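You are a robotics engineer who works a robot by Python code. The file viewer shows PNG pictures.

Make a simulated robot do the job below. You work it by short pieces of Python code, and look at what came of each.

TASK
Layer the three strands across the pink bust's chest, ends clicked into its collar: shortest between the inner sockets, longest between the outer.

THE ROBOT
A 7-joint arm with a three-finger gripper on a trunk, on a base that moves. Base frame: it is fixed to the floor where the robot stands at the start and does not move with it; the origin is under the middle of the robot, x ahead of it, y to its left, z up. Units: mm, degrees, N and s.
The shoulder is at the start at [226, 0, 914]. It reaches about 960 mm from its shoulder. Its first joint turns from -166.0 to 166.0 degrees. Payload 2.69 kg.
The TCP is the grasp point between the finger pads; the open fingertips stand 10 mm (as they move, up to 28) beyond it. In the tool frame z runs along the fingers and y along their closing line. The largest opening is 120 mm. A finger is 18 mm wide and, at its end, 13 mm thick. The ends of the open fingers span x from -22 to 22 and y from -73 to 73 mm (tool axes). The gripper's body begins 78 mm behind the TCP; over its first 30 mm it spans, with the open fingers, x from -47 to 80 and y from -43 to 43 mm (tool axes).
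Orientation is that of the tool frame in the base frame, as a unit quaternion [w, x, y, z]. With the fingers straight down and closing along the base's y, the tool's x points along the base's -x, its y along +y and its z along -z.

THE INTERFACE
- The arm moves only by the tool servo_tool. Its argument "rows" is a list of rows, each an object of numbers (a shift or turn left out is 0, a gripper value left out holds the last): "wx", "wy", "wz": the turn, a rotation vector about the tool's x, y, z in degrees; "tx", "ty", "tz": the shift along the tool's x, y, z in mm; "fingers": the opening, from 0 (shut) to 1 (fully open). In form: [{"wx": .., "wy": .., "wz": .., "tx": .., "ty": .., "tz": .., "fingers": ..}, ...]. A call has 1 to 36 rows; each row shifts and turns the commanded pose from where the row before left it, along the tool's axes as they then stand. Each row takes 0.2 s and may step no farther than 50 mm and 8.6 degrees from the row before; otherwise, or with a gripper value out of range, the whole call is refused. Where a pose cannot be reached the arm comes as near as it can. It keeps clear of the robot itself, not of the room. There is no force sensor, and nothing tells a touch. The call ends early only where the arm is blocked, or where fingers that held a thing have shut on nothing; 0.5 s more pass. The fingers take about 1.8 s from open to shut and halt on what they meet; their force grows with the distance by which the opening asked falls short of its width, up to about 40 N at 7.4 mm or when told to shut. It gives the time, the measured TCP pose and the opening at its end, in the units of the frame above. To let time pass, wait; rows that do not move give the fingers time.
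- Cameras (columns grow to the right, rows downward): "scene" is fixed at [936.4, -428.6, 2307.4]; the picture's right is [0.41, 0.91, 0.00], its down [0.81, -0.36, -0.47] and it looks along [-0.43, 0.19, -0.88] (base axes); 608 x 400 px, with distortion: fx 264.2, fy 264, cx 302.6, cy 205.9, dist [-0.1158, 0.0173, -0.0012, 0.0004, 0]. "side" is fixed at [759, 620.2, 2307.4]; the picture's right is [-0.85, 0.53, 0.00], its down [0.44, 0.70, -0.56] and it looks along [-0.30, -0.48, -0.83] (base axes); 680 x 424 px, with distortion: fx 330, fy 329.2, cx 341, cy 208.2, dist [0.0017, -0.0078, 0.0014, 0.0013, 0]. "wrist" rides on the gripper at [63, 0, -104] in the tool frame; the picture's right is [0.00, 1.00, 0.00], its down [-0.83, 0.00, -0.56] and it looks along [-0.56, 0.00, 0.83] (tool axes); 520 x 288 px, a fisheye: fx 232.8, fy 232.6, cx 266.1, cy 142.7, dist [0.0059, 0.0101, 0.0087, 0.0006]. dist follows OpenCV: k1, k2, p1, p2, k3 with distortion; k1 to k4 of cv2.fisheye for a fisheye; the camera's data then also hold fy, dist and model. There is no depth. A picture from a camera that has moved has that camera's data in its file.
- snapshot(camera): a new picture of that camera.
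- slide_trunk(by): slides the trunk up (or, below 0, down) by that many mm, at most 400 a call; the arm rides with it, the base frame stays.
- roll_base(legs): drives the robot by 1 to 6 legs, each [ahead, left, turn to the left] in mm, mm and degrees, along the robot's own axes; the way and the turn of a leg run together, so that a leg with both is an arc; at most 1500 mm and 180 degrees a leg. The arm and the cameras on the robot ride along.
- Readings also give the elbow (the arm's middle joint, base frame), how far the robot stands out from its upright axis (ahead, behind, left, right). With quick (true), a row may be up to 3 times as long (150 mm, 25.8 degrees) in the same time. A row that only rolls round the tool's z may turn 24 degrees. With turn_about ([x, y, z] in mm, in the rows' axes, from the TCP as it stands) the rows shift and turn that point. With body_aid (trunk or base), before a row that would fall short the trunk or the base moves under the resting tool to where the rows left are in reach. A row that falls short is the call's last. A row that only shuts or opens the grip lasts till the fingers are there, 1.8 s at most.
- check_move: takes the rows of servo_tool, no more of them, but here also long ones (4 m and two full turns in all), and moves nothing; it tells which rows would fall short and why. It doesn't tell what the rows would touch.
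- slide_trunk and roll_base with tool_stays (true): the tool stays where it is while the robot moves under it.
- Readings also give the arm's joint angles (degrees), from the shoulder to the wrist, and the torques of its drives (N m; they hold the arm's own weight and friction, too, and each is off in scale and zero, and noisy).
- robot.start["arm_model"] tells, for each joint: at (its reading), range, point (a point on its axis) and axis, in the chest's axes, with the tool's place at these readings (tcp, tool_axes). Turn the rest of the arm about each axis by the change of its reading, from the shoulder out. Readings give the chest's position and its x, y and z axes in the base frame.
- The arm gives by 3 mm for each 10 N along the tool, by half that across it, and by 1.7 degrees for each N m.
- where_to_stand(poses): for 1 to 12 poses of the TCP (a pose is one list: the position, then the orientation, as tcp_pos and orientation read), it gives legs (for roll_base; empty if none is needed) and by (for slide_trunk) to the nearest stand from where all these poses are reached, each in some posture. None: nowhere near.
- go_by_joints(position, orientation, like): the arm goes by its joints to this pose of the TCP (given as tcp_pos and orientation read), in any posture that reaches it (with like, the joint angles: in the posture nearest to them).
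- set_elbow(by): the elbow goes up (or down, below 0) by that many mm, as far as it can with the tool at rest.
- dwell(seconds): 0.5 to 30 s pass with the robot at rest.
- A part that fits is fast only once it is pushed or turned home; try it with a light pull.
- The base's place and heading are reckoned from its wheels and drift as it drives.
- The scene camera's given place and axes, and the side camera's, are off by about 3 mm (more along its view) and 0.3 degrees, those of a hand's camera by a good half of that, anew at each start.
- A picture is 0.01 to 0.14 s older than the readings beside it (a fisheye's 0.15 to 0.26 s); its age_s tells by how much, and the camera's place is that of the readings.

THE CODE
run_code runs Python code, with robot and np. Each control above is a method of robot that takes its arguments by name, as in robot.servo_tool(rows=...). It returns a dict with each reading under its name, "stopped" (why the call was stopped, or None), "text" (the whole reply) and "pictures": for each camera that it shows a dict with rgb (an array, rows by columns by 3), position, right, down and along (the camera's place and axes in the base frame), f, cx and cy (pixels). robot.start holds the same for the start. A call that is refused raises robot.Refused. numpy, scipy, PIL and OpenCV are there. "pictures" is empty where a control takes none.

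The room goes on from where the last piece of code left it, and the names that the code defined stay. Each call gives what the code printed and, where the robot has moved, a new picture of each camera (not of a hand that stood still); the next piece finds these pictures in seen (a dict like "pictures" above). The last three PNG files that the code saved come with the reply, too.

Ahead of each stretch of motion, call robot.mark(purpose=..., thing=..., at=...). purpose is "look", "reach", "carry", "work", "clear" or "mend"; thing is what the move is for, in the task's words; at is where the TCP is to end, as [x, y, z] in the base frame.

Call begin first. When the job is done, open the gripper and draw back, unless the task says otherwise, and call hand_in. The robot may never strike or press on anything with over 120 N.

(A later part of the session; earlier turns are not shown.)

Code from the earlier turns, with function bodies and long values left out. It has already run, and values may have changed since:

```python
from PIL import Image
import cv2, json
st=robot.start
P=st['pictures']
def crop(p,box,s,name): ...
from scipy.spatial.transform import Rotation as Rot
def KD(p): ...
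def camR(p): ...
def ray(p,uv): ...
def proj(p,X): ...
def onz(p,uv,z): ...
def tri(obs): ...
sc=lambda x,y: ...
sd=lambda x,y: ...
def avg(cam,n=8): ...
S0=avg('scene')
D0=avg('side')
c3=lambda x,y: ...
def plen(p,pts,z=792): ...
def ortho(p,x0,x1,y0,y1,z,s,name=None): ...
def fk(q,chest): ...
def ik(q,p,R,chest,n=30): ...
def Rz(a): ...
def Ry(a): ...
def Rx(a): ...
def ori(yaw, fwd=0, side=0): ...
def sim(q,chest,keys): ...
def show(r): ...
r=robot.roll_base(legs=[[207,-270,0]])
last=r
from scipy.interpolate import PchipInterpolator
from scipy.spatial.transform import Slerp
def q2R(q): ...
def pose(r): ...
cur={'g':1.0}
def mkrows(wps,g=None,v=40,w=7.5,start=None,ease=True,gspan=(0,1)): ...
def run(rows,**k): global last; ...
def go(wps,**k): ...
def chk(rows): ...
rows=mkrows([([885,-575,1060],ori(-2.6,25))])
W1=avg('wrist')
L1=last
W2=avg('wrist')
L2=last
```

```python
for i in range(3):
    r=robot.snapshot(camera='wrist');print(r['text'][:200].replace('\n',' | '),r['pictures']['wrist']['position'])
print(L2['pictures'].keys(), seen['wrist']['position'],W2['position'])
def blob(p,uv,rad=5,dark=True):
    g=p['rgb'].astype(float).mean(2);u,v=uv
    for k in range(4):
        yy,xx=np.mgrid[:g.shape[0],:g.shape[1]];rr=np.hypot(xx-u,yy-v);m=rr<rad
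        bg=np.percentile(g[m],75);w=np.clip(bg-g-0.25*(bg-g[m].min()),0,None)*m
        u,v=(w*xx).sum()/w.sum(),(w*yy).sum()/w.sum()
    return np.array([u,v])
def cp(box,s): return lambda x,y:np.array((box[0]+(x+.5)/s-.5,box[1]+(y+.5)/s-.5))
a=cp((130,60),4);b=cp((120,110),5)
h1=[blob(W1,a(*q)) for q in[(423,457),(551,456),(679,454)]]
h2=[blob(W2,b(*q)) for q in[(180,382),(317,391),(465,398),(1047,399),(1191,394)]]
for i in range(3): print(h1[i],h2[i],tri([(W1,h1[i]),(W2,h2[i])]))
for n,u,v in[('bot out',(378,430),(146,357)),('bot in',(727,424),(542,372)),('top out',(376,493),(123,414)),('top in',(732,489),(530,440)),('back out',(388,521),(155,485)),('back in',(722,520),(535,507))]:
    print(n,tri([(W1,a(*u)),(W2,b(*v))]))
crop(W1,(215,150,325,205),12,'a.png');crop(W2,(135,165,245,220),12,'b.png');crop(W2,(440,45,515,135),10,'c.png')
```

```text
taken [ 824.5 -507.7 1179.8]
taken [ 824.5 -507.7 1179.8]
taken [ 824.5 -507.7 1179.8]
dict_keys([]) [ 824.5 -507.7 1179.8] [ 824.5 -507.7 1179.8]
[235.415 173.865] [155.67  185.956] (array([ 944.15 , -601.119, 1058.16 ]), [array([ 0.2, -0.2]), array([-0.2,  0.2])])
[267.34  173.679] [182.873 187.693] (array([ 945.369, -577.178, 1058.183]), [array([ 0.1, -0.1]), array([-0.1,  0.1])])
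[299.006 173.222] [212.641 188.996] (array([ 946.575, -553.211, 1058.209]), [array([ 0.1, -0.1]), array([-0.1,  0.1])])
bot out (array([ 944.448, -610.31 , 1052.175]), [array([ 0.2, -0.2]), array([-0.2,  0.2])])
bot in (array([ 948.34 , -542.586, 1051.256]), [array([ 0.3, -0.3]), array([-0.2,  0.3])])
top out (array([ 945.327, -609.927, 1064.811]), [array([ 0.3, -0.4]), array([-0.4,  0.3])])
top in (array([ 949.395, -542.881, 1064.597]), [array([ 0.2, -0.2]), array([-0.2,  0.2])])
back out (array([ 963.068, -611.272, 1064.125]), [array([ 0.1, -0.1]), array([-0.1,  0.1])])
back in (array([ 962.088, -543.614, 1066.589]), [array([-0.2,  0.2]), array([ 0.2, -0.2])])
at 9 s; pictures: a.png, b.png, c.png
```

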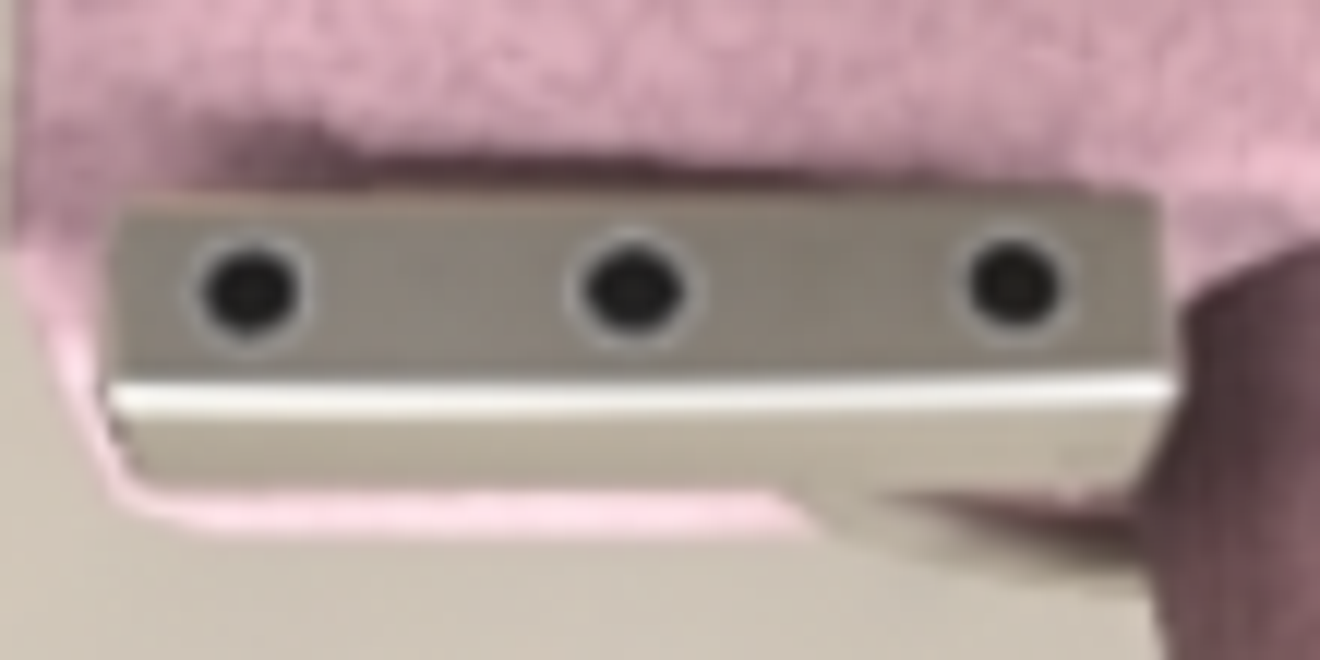

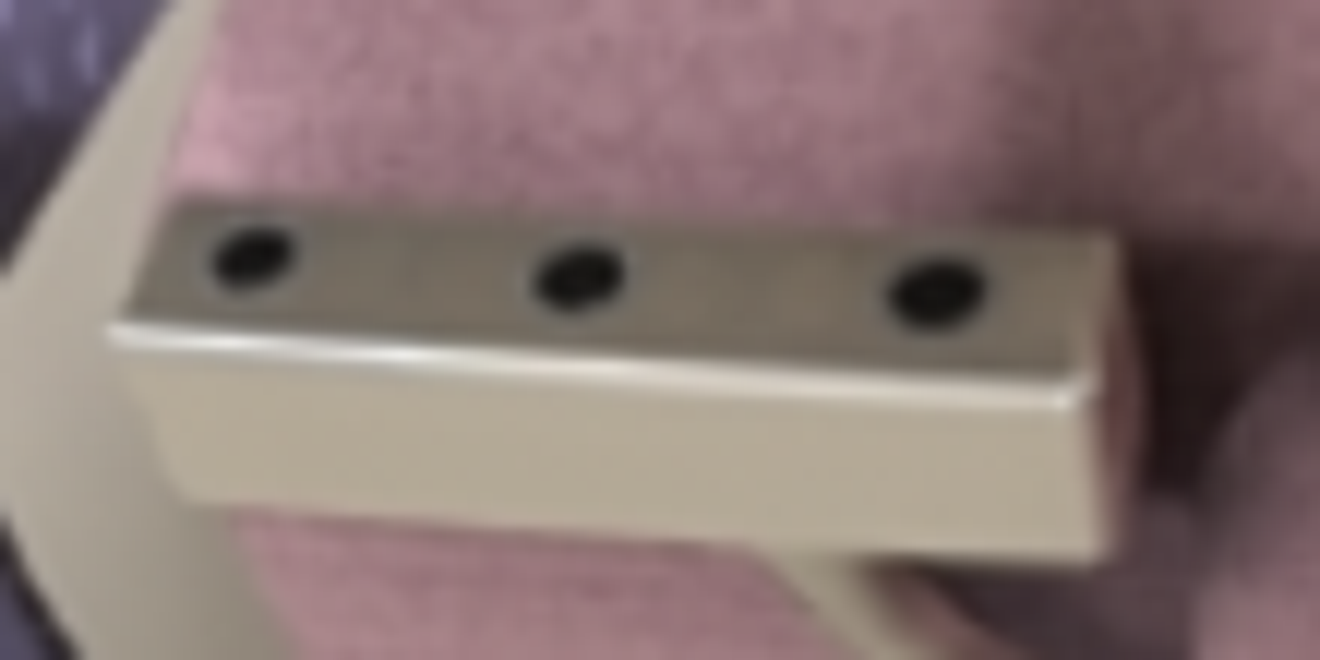

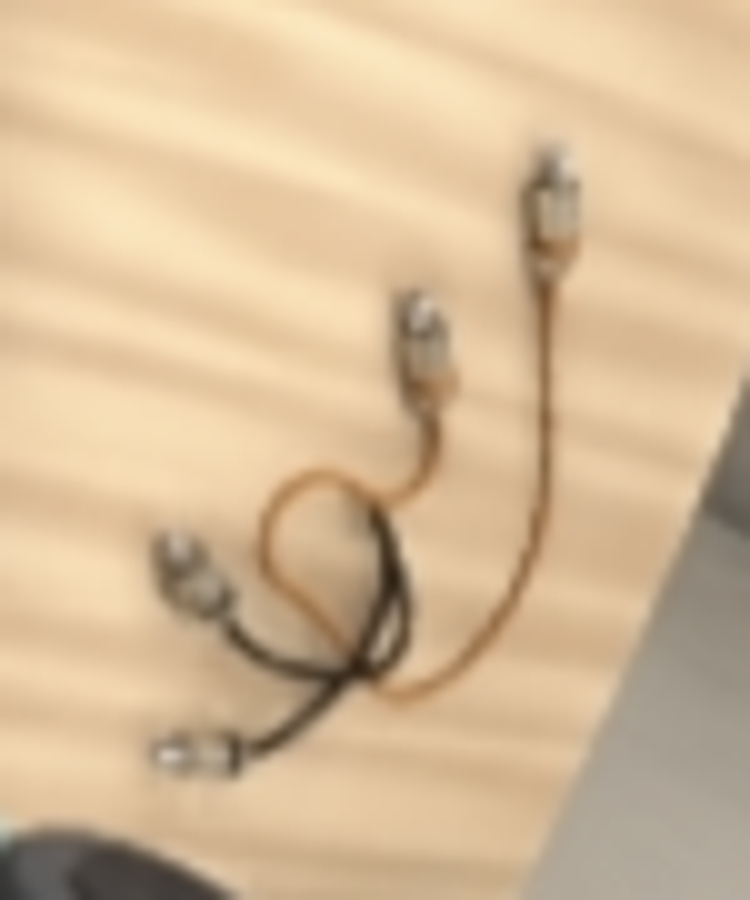

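```python
c=cp((440,45),10)
print(tri([(W2,c(178,545)),(D0,c3(350,175)),(S0,sc(733,388))]))
print(tri([(W2,c(222,612)),(D0,c3(328,262))]))
rows=mkrows([([862,-420,1080],ori(40)),([880,-290,1040],ori(110)),([935,-165,950],ori(190)),([985,-100,880],ori(238))],g=0.3,gspan=(0,.5),w=8.2);chk(rows)
robot.mark(purpose='reach',thing='shortest strand, first end',at=[985,-100,880])
run(rows)
W3=avg('wrist');L3=last;crop(W3,(170,20,370,200),6,'a.png')
```

```text
(array([ 983.968, -100.424,  803.566]), [array([-1.8,  1.1]), array([ 0. , -0.5]), array([ 0.6, -0.9])])
(array([995.972, -77.786, 807.191]), [array([-0.1,  0.4]), array([ 0.2, -0.1])])
31 every row is in reach
{'stopped': None, 'time_s': 16.0, 'tcp_pos': [984.2, -99.2, 880.2], 'orientation': [0.001, 0.875, 0.485, -0.002], 'finger_gap': 36.2, 'joint angles': [-60.9, 107.6, 95.6, 86.4, 71.9, 85.8, -82.0], 'joint torques': [-0.28, 20.95, -9.93, -2.68, 0.09, -0.11, 0.08], 'elbow': [643.3, 17.2, 1131.6], 'chest position': [345.0, -267.2, 1025.3]}
at 16 s; pictures: scene, wrist, side, a.png
```

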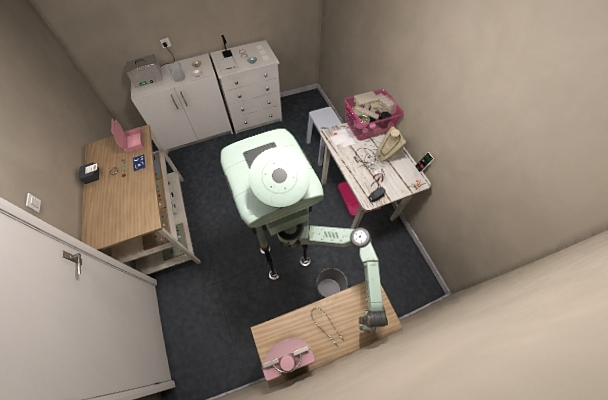

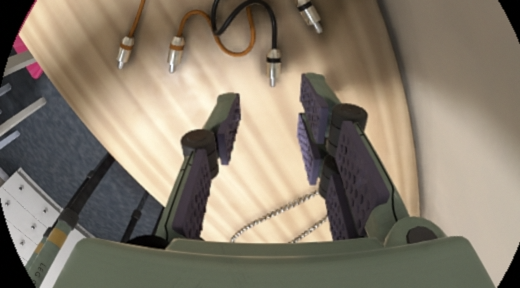

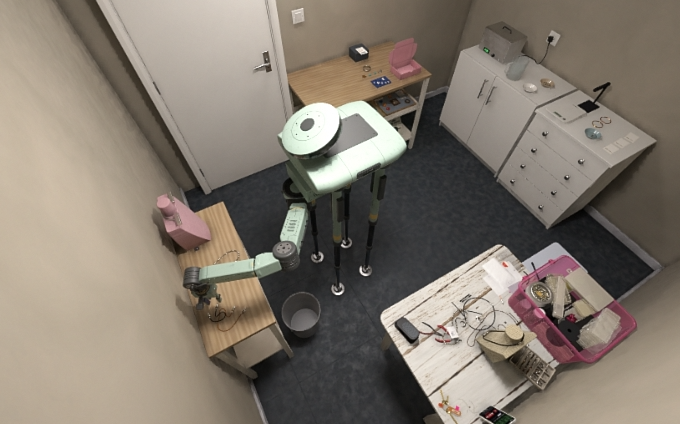

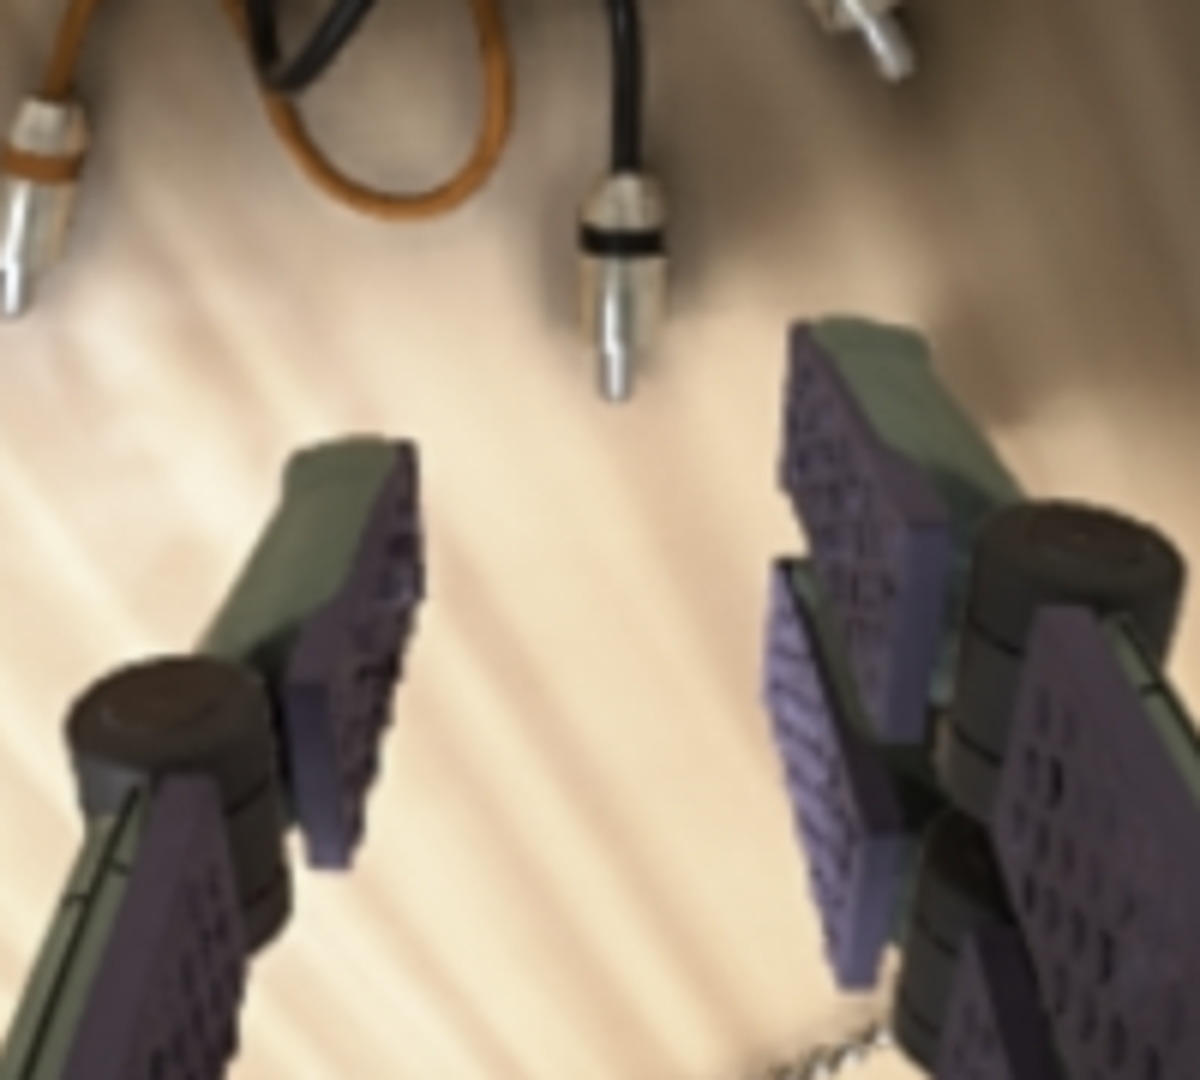

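```python
def gcrop(p,box,s,name=None,marks=(),step=10):
    im=np.array(Image.fromarray(p['rgb']).crop(box).resize(((box[2]-box[0])*s,(box[3]-box[1])*s),Image.BICUBIC)).copy()
    for u in range((box[0]+step-1)//step*step,box[2],step):
        x=int((u-box[0]+.5)*s);cv2.line(im,(x,0),(x,8),(255,0,0),1);cv2.putText(im,str(u),(x-14,22),0,.45,(255,0,0),1)
    for v in range((box[1]+step-1)//step*step,box[3],step):
        y=int((v-box[1]+.5)*s);cv2.line(im,(0,y),(8,y),(255,0,0),1);cv2.putText(im,str(v),(10,y+5),0,.45,(255,0,0),1)
    for m in marks:
        m=np.atleast_2d(m);pp=np.round(((m-np.array(box[:2])+.5)*s-.5)).astype(np.int32)
        if len(m)==1: cv2.drawMarker(im,tuple(map(int,pp[0])),(0,255,0),cv2.MARKER_CROSS,10,1)
        else: cv2.polylines(im,[pp],False,(0,255,255),1,cv2.LINE_AA)
    if name: Image.fromarray(im).save(name)
    return im
Image.fromarray(np.hstack([gcrop(W1,(110,80,180,210),9),gcrop(W1,(360,80,440,210),9)])).save('a.png')
gcrop(W3,(215,40,335,145),11,'b.png')
gcrop(W3,(100,0,340,100),6,'c.png')
```

```text
at 16 s; pictures: a.png, b.png, c.png
```

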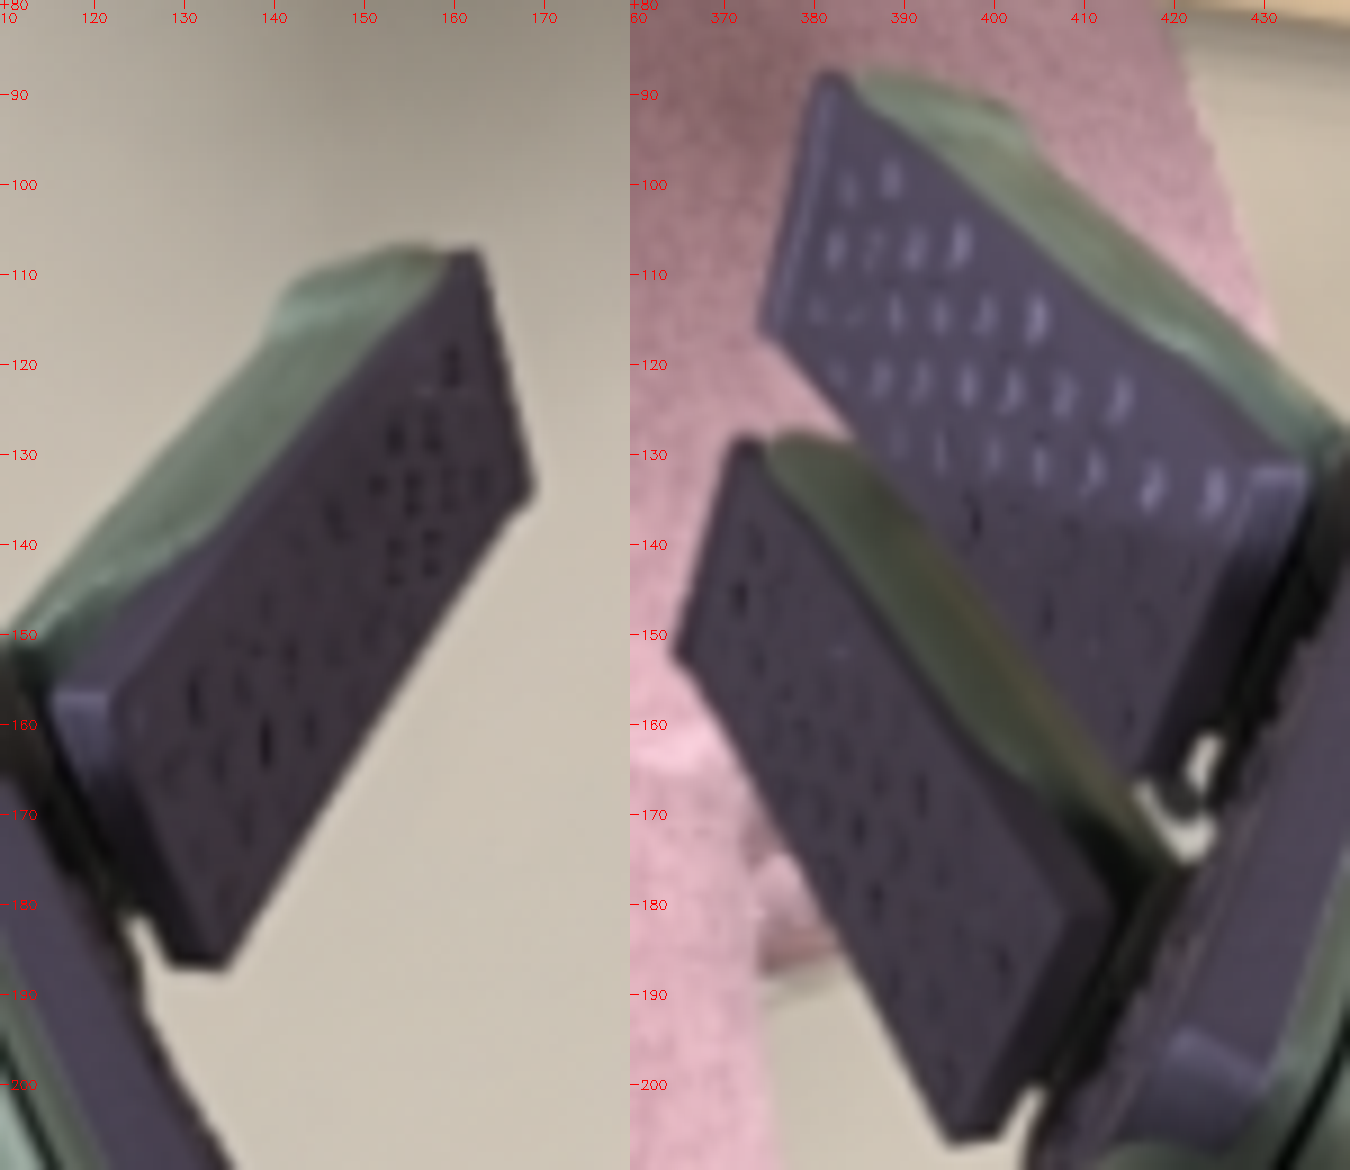

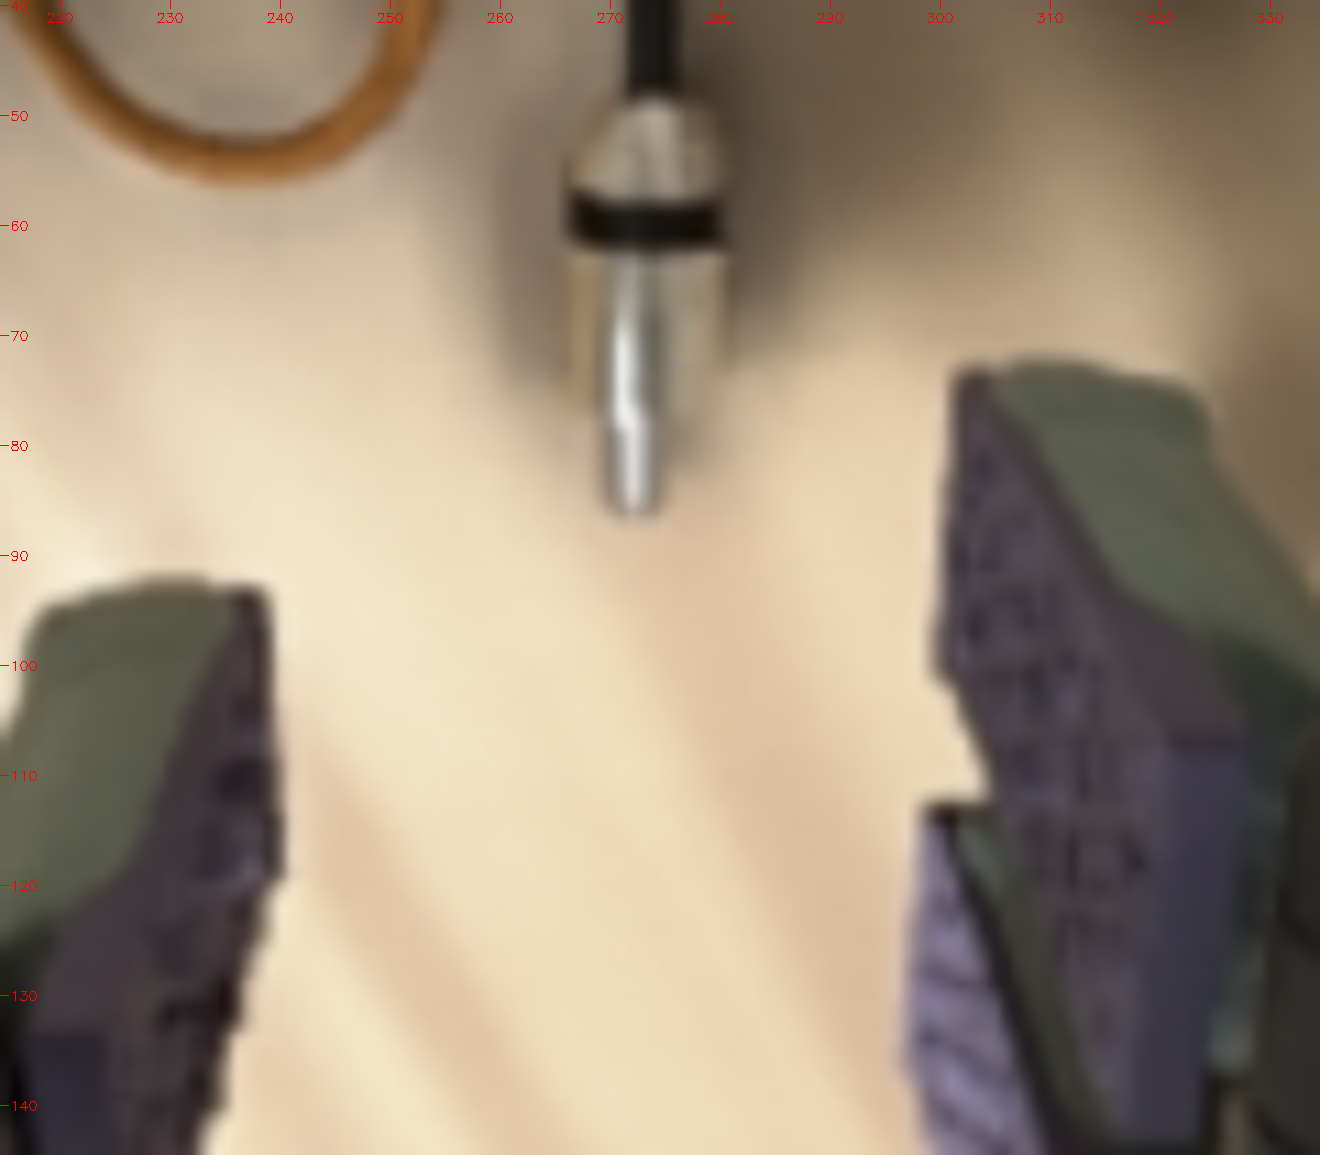

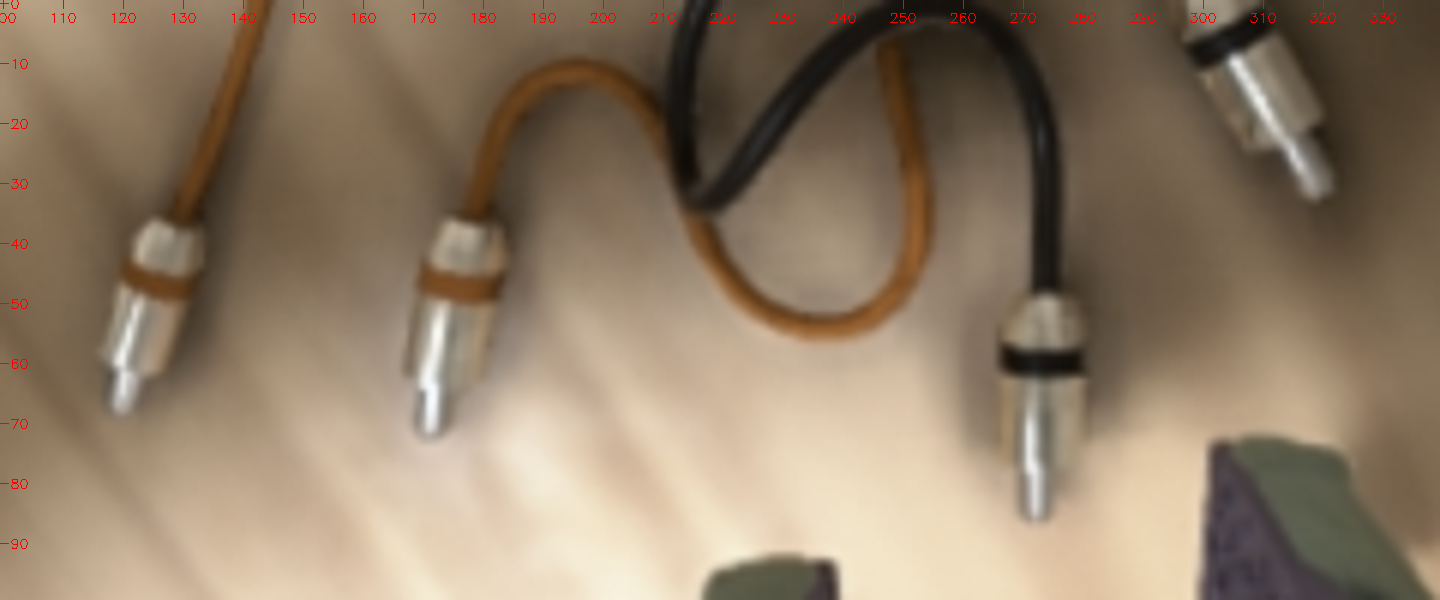

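```python
from scipy.optimize import least_squares
Rtc=Rot.from_matrix([pose(L)[1].T@camR(W) for W,L in((W1,L1),(W2,L2),(W3,L3),(P['wrist'],st))]).mean().as_matrix()
ptcs=[pose(L)[1].T@(W['position']-pose(L)[0]) for W,L in((W1,L1),(W2,L2),(W3,L3),(P['wrist'],st))];print(np.array(ptcs))
def tcam(pos,R=Rtc,W=W1):
    d=dict(W);d.update(position=np.array(pos),right=R[:,0],down=R[:,1],along=R[:,2]);return d
o_uv=np.array([(163.2,107),(169.2,135.3),(380,87),(373.6,116.5),(371,127.8),(364.2,152.6)])
m_uv=np.array([(238.9,92.6),(240.5,119.5),(301,72.6),(299.2,101.3),(298.2,112.4),(296,137.3)])
def tips(g,z,a=22,b=4): return np.array([(9,-g/2,z),(-9,-g/2,z),(a,g/2,z),(b,g/2,z),(-b,g/2,z),(-a,g/2,z)],float)
def res(x): 
    C=tcam(x[:3]);return np.r_[(proj(C,tips(119.9,10,x[4]+9,x[4]-9))-o_uv).ravel(),(proj(C,tips(36.2,x[3],x[4]+9,x[4]-9))-m_uv).ravel()]
s=least_squares(res,[63,0,-104,25,13]);print(s.x,s.fun.round(1))
for n,u2,u3,ud in[('blkA tip',c(172,535),(272,86.5),c3(352,155)),('blkA back',c(225,615),(274,48.5),c3(327,268)),('blkB tip',c(152,753),(319.5,32),c3(177,315)),('blkB band',c(234,752),(304.5,6.5),None),('brB tip',c(412,290),(171,72.3),c3(665,200)),('brB back',c(432,412),(179,36),None),('brA tip',c(553,148),(119.5,68.3),c3(862,222)),('brA back',c(547,283),(129.5,36.5),None)]:
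    print(n,tri([(W2,u2),(W3,u3)]), tri([(D0,ud),(W3,u3)]) if ud else '')
```

```text
[[  62.876   -0.742 -105.864]
 [  63.43    -0.641 -103.925]
 [  63.848    1.182 -103.486]
 [  64.3     -0.3   -104.1  ]]
[  59.945   -2.263 -101.707   27.911   12.899] [-0.4  0.2 -0.2 -0.8  0.2  0.3  0.  -0.1 -0.3  0.2 -0.3  0.   0.2  0.3
  0.  -0.1  0.2  0.2  0.  -0.2  0.1  0.1  0.3 -0.4]
blkA tip (array([ 983.719, -101.496,  804.065]), [array([-1.4,  2.1]), array([-6.8,  1.1])]) (array([ 985.515, -110.245,  786.305]), [array([0. , 0.2]), array([0.1, 1. ])])
blkA back (array([1001.812,  -75.382,  804.579]), [array([-1.2,  1.9]), array([-6.7,  1.1])]) (array([1002.854,  -82.153,  790.164]), [array([-0.4,  0.7]), array([-1.4,  3.9])])
blkB tip (array([1038.547,  -81.658,  803.622]), [array([-0.8,  2. ]), array([-6.5,  1. ])]) (array([1037.607,  -82.351,  811.988]), [array([-1. ,  0.7]), array([-5. ,  3.8])])
blkB band (array([1036.504,  -58.333,  808.183]), [array([-1.1,  2.3]), array([-8.3,  1.5])]) 
brB tip (array([919.945, -44.215, 801.658]), [array([-1.6,  1.2]), array([-5.4,  1.1])]) (array([920.835, -48.884, 798.566]), [array([-0.1,  0.7]), array([-0.1,  3.5])])
brB back (array([946.8  , -24.922, 803.252]), [array([-1.3,  1. ]), array([-5. ,  0.9])]) 
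brA tip (array([881.361,  -9.338, 802.316]), [array([-1.7,  0.8]), array([-4.7,  0.9])]) (array([880.985, -14.944, 800.174]), [array([-0.2,  1. ]), array([-0.1,  5. ])])
brA back (array([911.593,   3.741, 802.935]), [array([-1.3,  0.6]), array([-3.9,  0.6])])
at 16 s; pictures: none, as the robot has not moved
```

```python
ptc0=np.array([63.4,-0.1,-104.2])
def toolpose(W,L):
    p,R=pose(L);R2=camR(W)@Rtc.T;Rm=Rot.from_matrix([R,R2]).mean().as_matrix()
    return (p+W['position']-Rm@ptc0)/2,Rm
VW={1:(W1,L1),2:(W2,L2),3:(W3,L3)}
for k,(W,L) in VW.items():
    pf,Rf,_,_=fk(np.array(L['joint angles']),np.array(L['chest position']));p,R=toolpose(W,L);print(k,p,pf-p)
OBS={'s%d'%i:{1:h1[i],2:h2[i]} for i in range(3)}
for n,u2,u3 in[('blkA tip',c(172,535),(272,86.5)),('blkA back',c(225,615),(274,48.5)),('blkB tip',c(152,753),(319.5,32)),('blkB band',c(234,752),(304.5,6.5)),('brB tip',c(412,295),(171,72.3)),('brB back',c(432,408),(179,36)),('brA tip',c(553,153),(119.5,68.3)),('brA back',c(547,279),(129.5,36.5))]:
    OBS[n]={2:u2,3:u3}
def camat(p,R,m,W=W1):
    return tcam(p+R@m[:3],R@Rot.from_rotvec(np.radians(m[3:6])).as_matrix()@Rtc,W)
def BA(verbose=True):
    ks=list(VW);ns=list(OBS);tp={k:toolpose(*VW[k]) for k in ks}
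    X0=[tri([(VW[k][0],u) for k,u in OBS[n].items()])[0] for n in ns]
    def unpack(x):
        m=x[:6];d=x[8:8+6*len(ks)].reshape(-1,6);X=x[8+6*len(ks):].reshape(-1,3)
        C={k:camat(tp[k][0]+d[i,:3],Rot.from_rotvec(np.radians(d[i,3:])).as_matrix()@tp[k][1],m,VW[k][0]) for i,k in enumerate(ks)}
        return m,d,X,C
    def res(x):
        m,d,X,C=unpack(x);T=camat(np.zeros(3),np.eye(3),m)
        r=[(proj(T,tips(119.9,x[7]))-o_uv).ravel()/.4,(proj(T,tips(36.2,x[6]))-m_uv).ravel()/.4,[(x[7]-10)/.4],(m[:3]-ptc0)/2,m[3:]/.25,(d[:,:3]/.5).ravel(),(d[:,3:]/.08).ravel()]
        for n,Xi in zip(ns,X):
            for k,u in OBS[n].items(): r.append((proj(C[k],Xi)-u)/(.2 if n[0]=='s' else .6))
        return np.concatenate(r)
    s=least_squares(res,np.r_[ptc0,0,0,0,27,10,np.zeros(6*len(ks)),np.ravel(X0)])
    m,d,X,C=unpack(s.x)
    if verbose:
        print('mount',s.x[:8],'cost',s.cost,len(s.fun));print(d)
        for n,Xi in zip(ns,X):print(n,Xi,[(proj(C[k],Xi)-u).round(1) for k,u in OBS[n].items()])
    return m,dict(zip(ns,X)),C
M,XS,CS=BA()
```

```text
1 [ 886.302 -575.831 1060.296] [0.613 0.04  0.006]
2 [ 888.114 -510.189 1075.888] [ 0.151  0.003 -0.151]
3 [984.896 -99.331 879.821] [ 0.313 -0.103 -0.104]
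mount [  60.41    -1.824 -101.715    0.1     -0.186    0.19    27.751    9.872] cost 11.762089744118096 93
[[-0.052  0.227 -0.252  0.005  0.007  0.005]
 [ 0.232 -0.263  0.338  0.001 -0.032 -0.039]
 [-0.179  0.036 -0.086 -0.002  0.005  0.001]]
s0 [ 946.508 -602.934 1057.133] [array([ 0. , -0.1]), array([-0.1,  0. ])]
s1 [ 947.869 -579.187 1057.097] [array([-0.,  0.]), array([ 0., -0.])]
s2 [ 949.226 -555.402 1057.066] [array([ 0., -0.]), array([-0.,  0.])]
blkA tip [ 984.33  -104.761  803.769] [array([-0.3,  0.3]), array([-0.1,  0. ])]
blkA back [1002.032  -78.8    804.264] [array([-0.,  0.]), array([-0.,  0.])]
blkB tip [1038.585  -85.148  802.14 ] [array([ 0. , -0.1]), array([ 0., -0.])]
blkB band [1037.396  -62.084  806.774] [array([-0.3,  0.6]), array([-0.2,  0. ])]
brB tip [922.374 -47.992 804.323] [array([ 0.1, -0.1]), array([ 0., -0.])]
brB back [947.457 -29.002 804.73 ] [array([ 0.2, -0.1]), array([ 0.1, -0. ])]
brA tip [885.359 -14.343 805.641] [array([-0.2,  0.1]), array([-0.1,  0. ])]
brA back [913.201  -1.157 805.462] [array([ 0.4, -0.2]), array([ 0.1, -0. ])]
at 16 s; pictures: none, as the robot has not moved
```

```python
robot.mark(purpose='reach',thing='shortest strand, first end',at=[1001.8,-79.2,846])
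go([([1001.8,-79.2,846],ori(235.7))],g=21/120,v=15)
def view(k=None,n=8):
    W=avg('wrist',n)
    if k is not None: VW[k]=(W,last)
    p,R=toolpose(W,last);return camat(p,R,M,W)
def toolpose(W,L):
    p,R=pose(L);R2=camR(W)@Rtc.T;pf,Rf,_,_=fk(np.array(L['joint angles']),np.array(L['chest position']))
    Rm=Rot.from_matrix([R,R2]).mean().as_matrix()
    return (p+W['position']-Rm@ptc0+pf)/3,Rm
C4=view(4);print(toolpose(*VW[4])[0]);gcrop(C4,(215,55,335,155),11,'a.png')
```

```text
{'stopped': None, 'time_s': 17.2, 'tcp_pos': [1002.5, -78.8, 845.8], 'orientation': [0.002, 0.883, 0.469, 0.001], 'finger_gap': 21.3, 'joint angles': [-59.2, 104.3, 98.2, 81.6, 74.6, 84.0, -76.5], 'joint torques': [-0.21, 22.46, -10.0, -2.33, 0.08, -0.13, -0.03], 'elbow': [654.8, 17.8, 1108.2], 'chest position': [345.0, -267.2, 1025.3]}
[1002.94   -79.327  846.353]
at 17 s; pictures: scene, wrist, side, a.png
```

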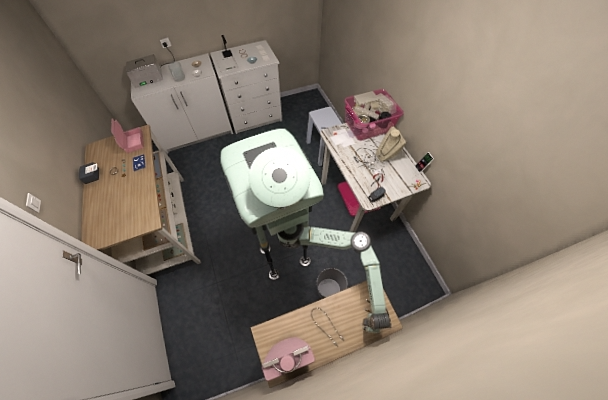

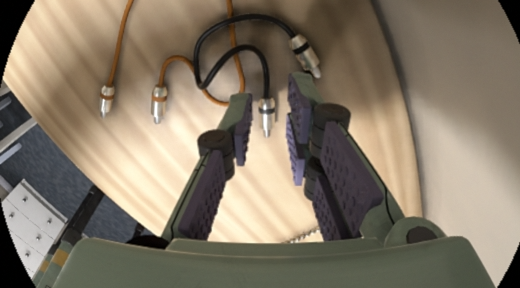

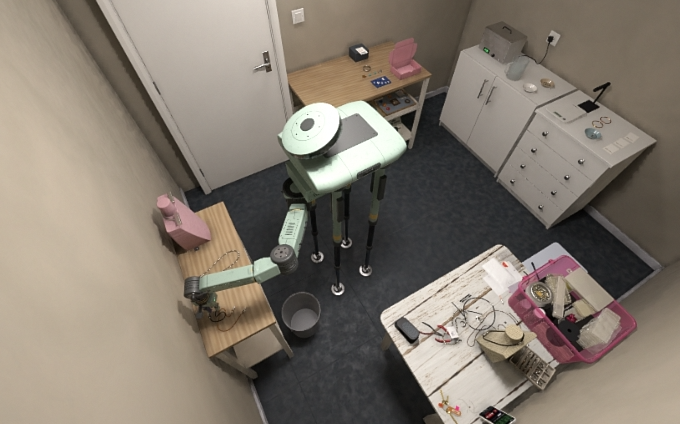

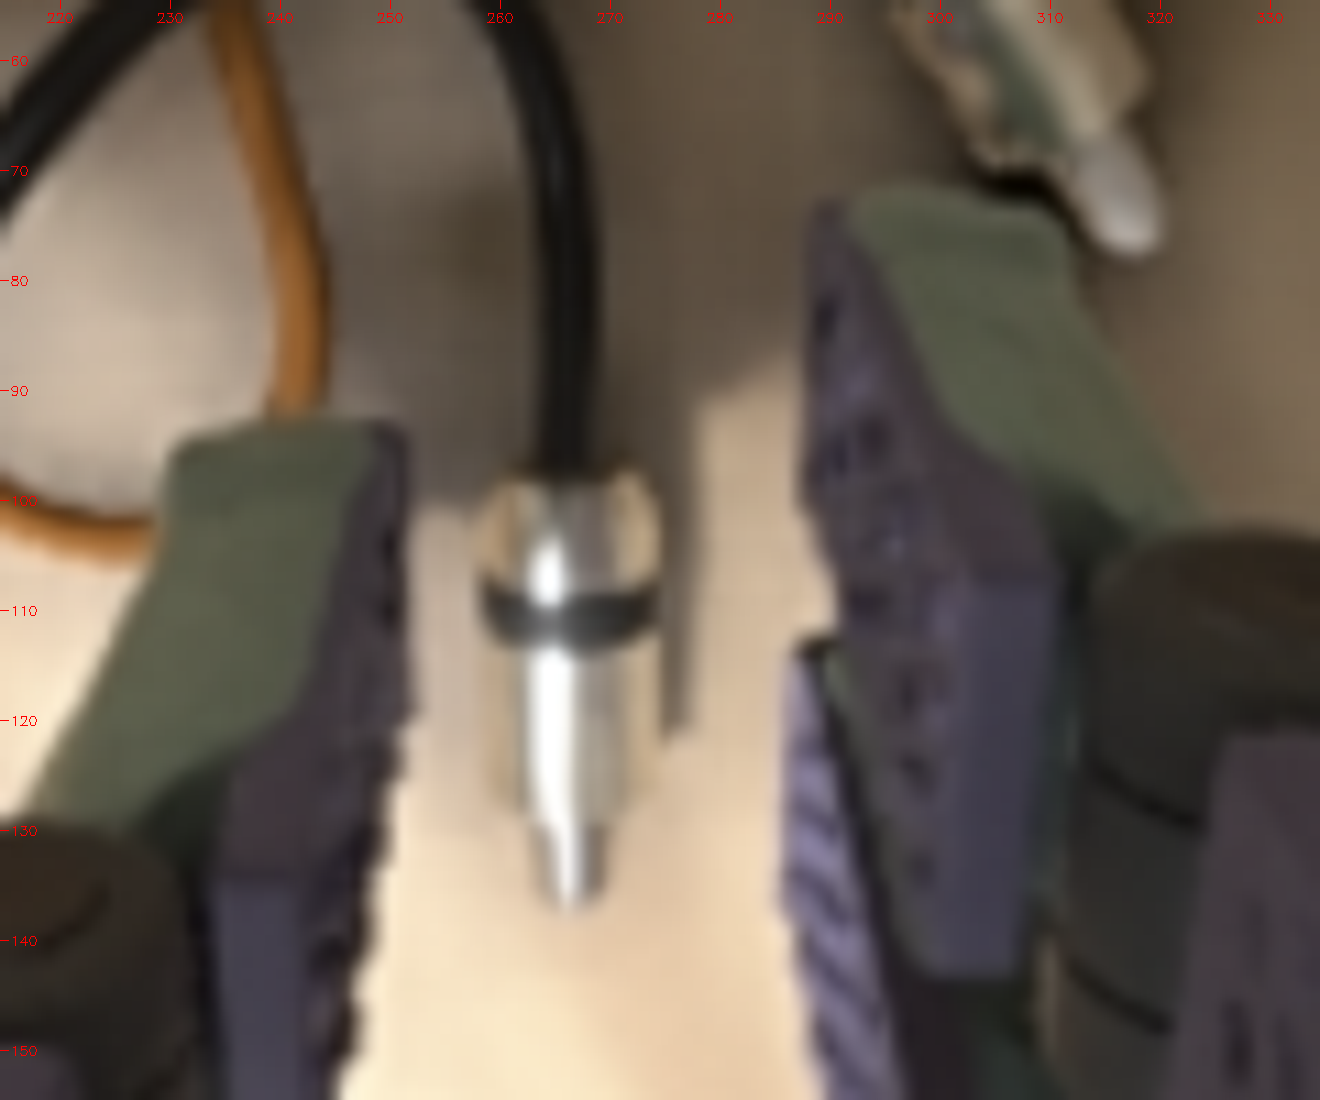

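```python
OBS['blkA tip'][4]=(266.4,136.2);OBS['blkA tip'][3]=(272,86.0)
OBS['blkA bandtop']={3:(273.2,60.0),4:(266.3,111.8)}
OBS['blkB tip'][4]=(318,77)
M,XS,CS=BA()
PROF=[(0,1.6),(0.8,2.25),(9,2.25),(9,5.5),(26,5.5),(31,3.3)];RINGS=[(0,1.6),(9,5.5),(21,5.6),(24.5,5.6),(31,3.3)]
def plugmarks(C,tip,d):
    tip=np.array(tip,float);d=np.array(d,float)/np.linalg.norm(d);v=C['position']-(tip-15*d);e1=np.cross(d,v);e1/=np.linalg.norm(e1);e2=np.cross(e1,d)
    ms=[proj(C,np.array([tip-s*d+sg*r*e1 for s,r in PROF])) for sg in(1,-1)]
    a=np.linspace(0,np.pi,16)
    for s,r in RINGS: ms.append(proj(C,tip-s*d+r*(np.outer(np.cos(a),e1)+np.outer(np.sin(a),e2))))
    return ms
def around(C,X,h=28,s=12,marks=()):
    u,v=np.round(proj(C,X)).astype(int);return gcrop(C,(u-h,v-h,u+h,v+h),s,None,marks)
def hd(yaw,el=0): return np.array([np.cos(np.radians(yaw))*np.cos(np.radians(el)),np.sin(np.radians(yaw))*np.cos(np.radians(el)),np.sin(np.radians(el))])
def plugshow(Cs,tip,d,name='a.png',h=28,s=11,extra=None):
    tip=np.array(tip,float)
    Image.fromarray(np.vstack([np.hstack([around(C,tip-15*d,h,s,plugmarks(C,tip,d)+(extra(C) if extra else [])),around(C,tip-15*d,h,s)]) for C in Cs])).save(name)
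plugshow([CS[3],CS[4]],XS['blkA tip'],hd(235.7))
gcrop(C4,(90,20,330,140),6,'b.png')
```

```text
mount [  60.422   -1.847 -101.717    0.095   -0.192    0.179   27.741    9.867] cost 12.427706859275364 107
[[-0.069  0.256 -0.277  0.004  0.007  0.006]
 [ 0.228 -0.277  0.365  0.003 -0.031 -0.034]
 [-0.377  0.05  -0.121 -0.001  0.012 -0.   ]
 [ 0.218 -0.029  0.032 -0.001 -0.003  0.003]]
s0 [ 946.466 -602.84  1057.228] [array([ 0., -0.]), array([-0.1,  0. ])]
s1 [ 947.833 -579.127 1057.184] [array([-0.,  0.]), array([ 0., -0.])]
s2 [ 949.199 -555.369 1057.142] [array([ 0., -0.]), array([-0.,  0.])]
blkA tip [ 984.403 -104.413  803.276] [array([-0.3,  0.3]), array([-0.2, -0.1]), array([0.1, 0.1])]
blkA back [1001.941  -78.798  804.356] [array([-0.,  0.]), array([-0.,  0.])]
blkB tip [1038.214  -85.141  802.782] [array([ 0.2, -0.1]), array([-0.1,  0.2]), array([ 0.1, -0.2])]
blkB band [1037.27   -62.089  806.881] [array([-0.3,  0.6]), array([-0.2,  0. ])]
brB tip [922.328 -48.027 804.39 ] [array([ 0.1, -0.1]), array([ 0., -0.])]
brB back [947.399 -29.049 804.815] [array([ 0.2, -0.1]), array([ 0.1, -0. ])]
brA tip [885.318 -14.402 805.691] [array([-0.2,  0.1]), array([-0.1,  0. ])]
brA back [913.154  -1.225 805.528] [array([ 0.3, -0.2]), array([ 0.1, -0. ])]
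blkA bandtop [997.208 -85.159 809.37 ] [array([-0., -0.]), array([0., 0.])]
at 17 s; pictures: a.png, b.png
```

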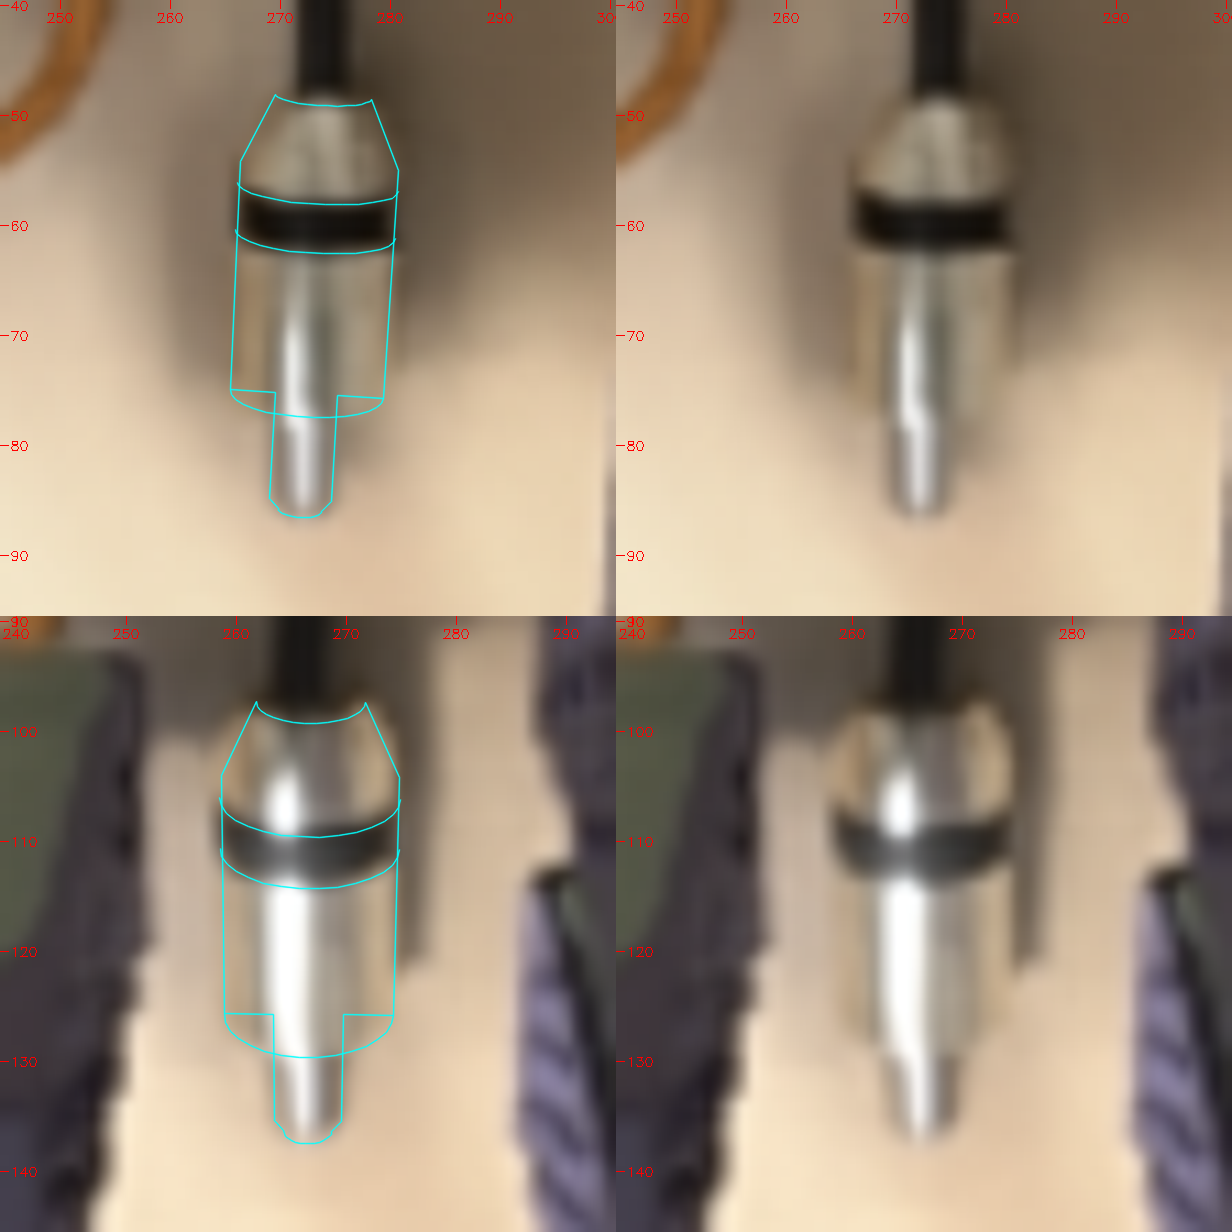

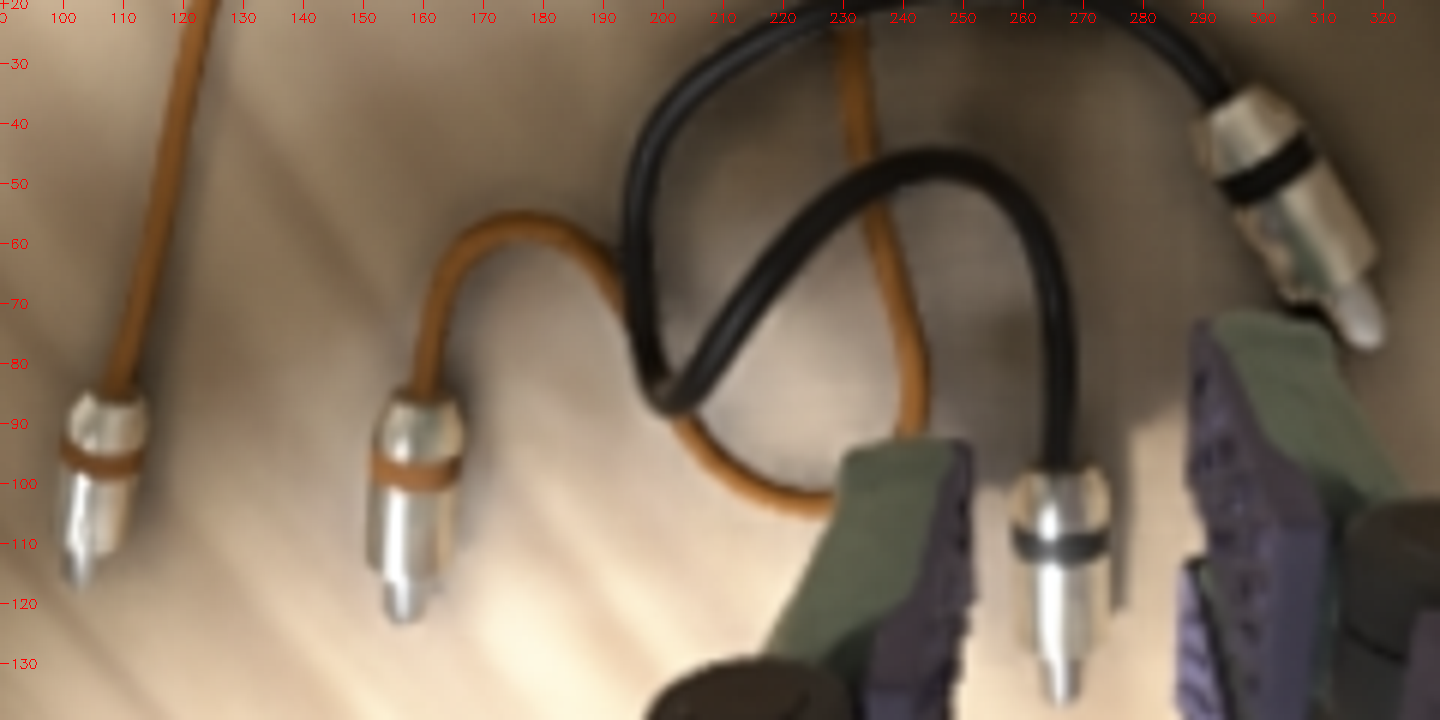

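```python
def est():
    W=robot.snapshot(camera='wrist')['pictures']['wrist'];return toolpose(W,last)
def go(wps,pre=(),post=(),**k):
    k.setdefault('start',est());return run(list(pre)+mkrows(wps,**k)+list(post))
robot.mark(purpose='reach',thing='shortest strand, first end',at=[1001.5,-78.4,828.4])
go([([1001.5,-78.4,828.4],ori(236.5))],v=7,post=[{'fingers':21/120},{'fingers':0.0}])
C=view();p,R=est();print(p)
plugshow([C],XS['blkA tip'],hd(236.5),h=40,s=9)
```

```text
{'stopped': None, 'time_s': 19.2, 'tcp_pos': [1001.7, -77.1, 829.5], 'orientation': [-0.001, 0.882, 0.472, 0.003], 'finger_gap': 10.2, 'joint angles': [-59.4, 103.3, 99.4, 82.4, 75.8, 82.5, -77.4], 'joint torques': [0.4, 20.73, -9.33, -1.9, 0.07, -0.35, -0.01], 'elbow': [651.8, 15.9, 1102.5], 'chest position': [344.8, -267.2, 1025.3]}
[1001.612  -77.286  829.717]
at 19 s; pictures: scene, wrist, side, a.png
```

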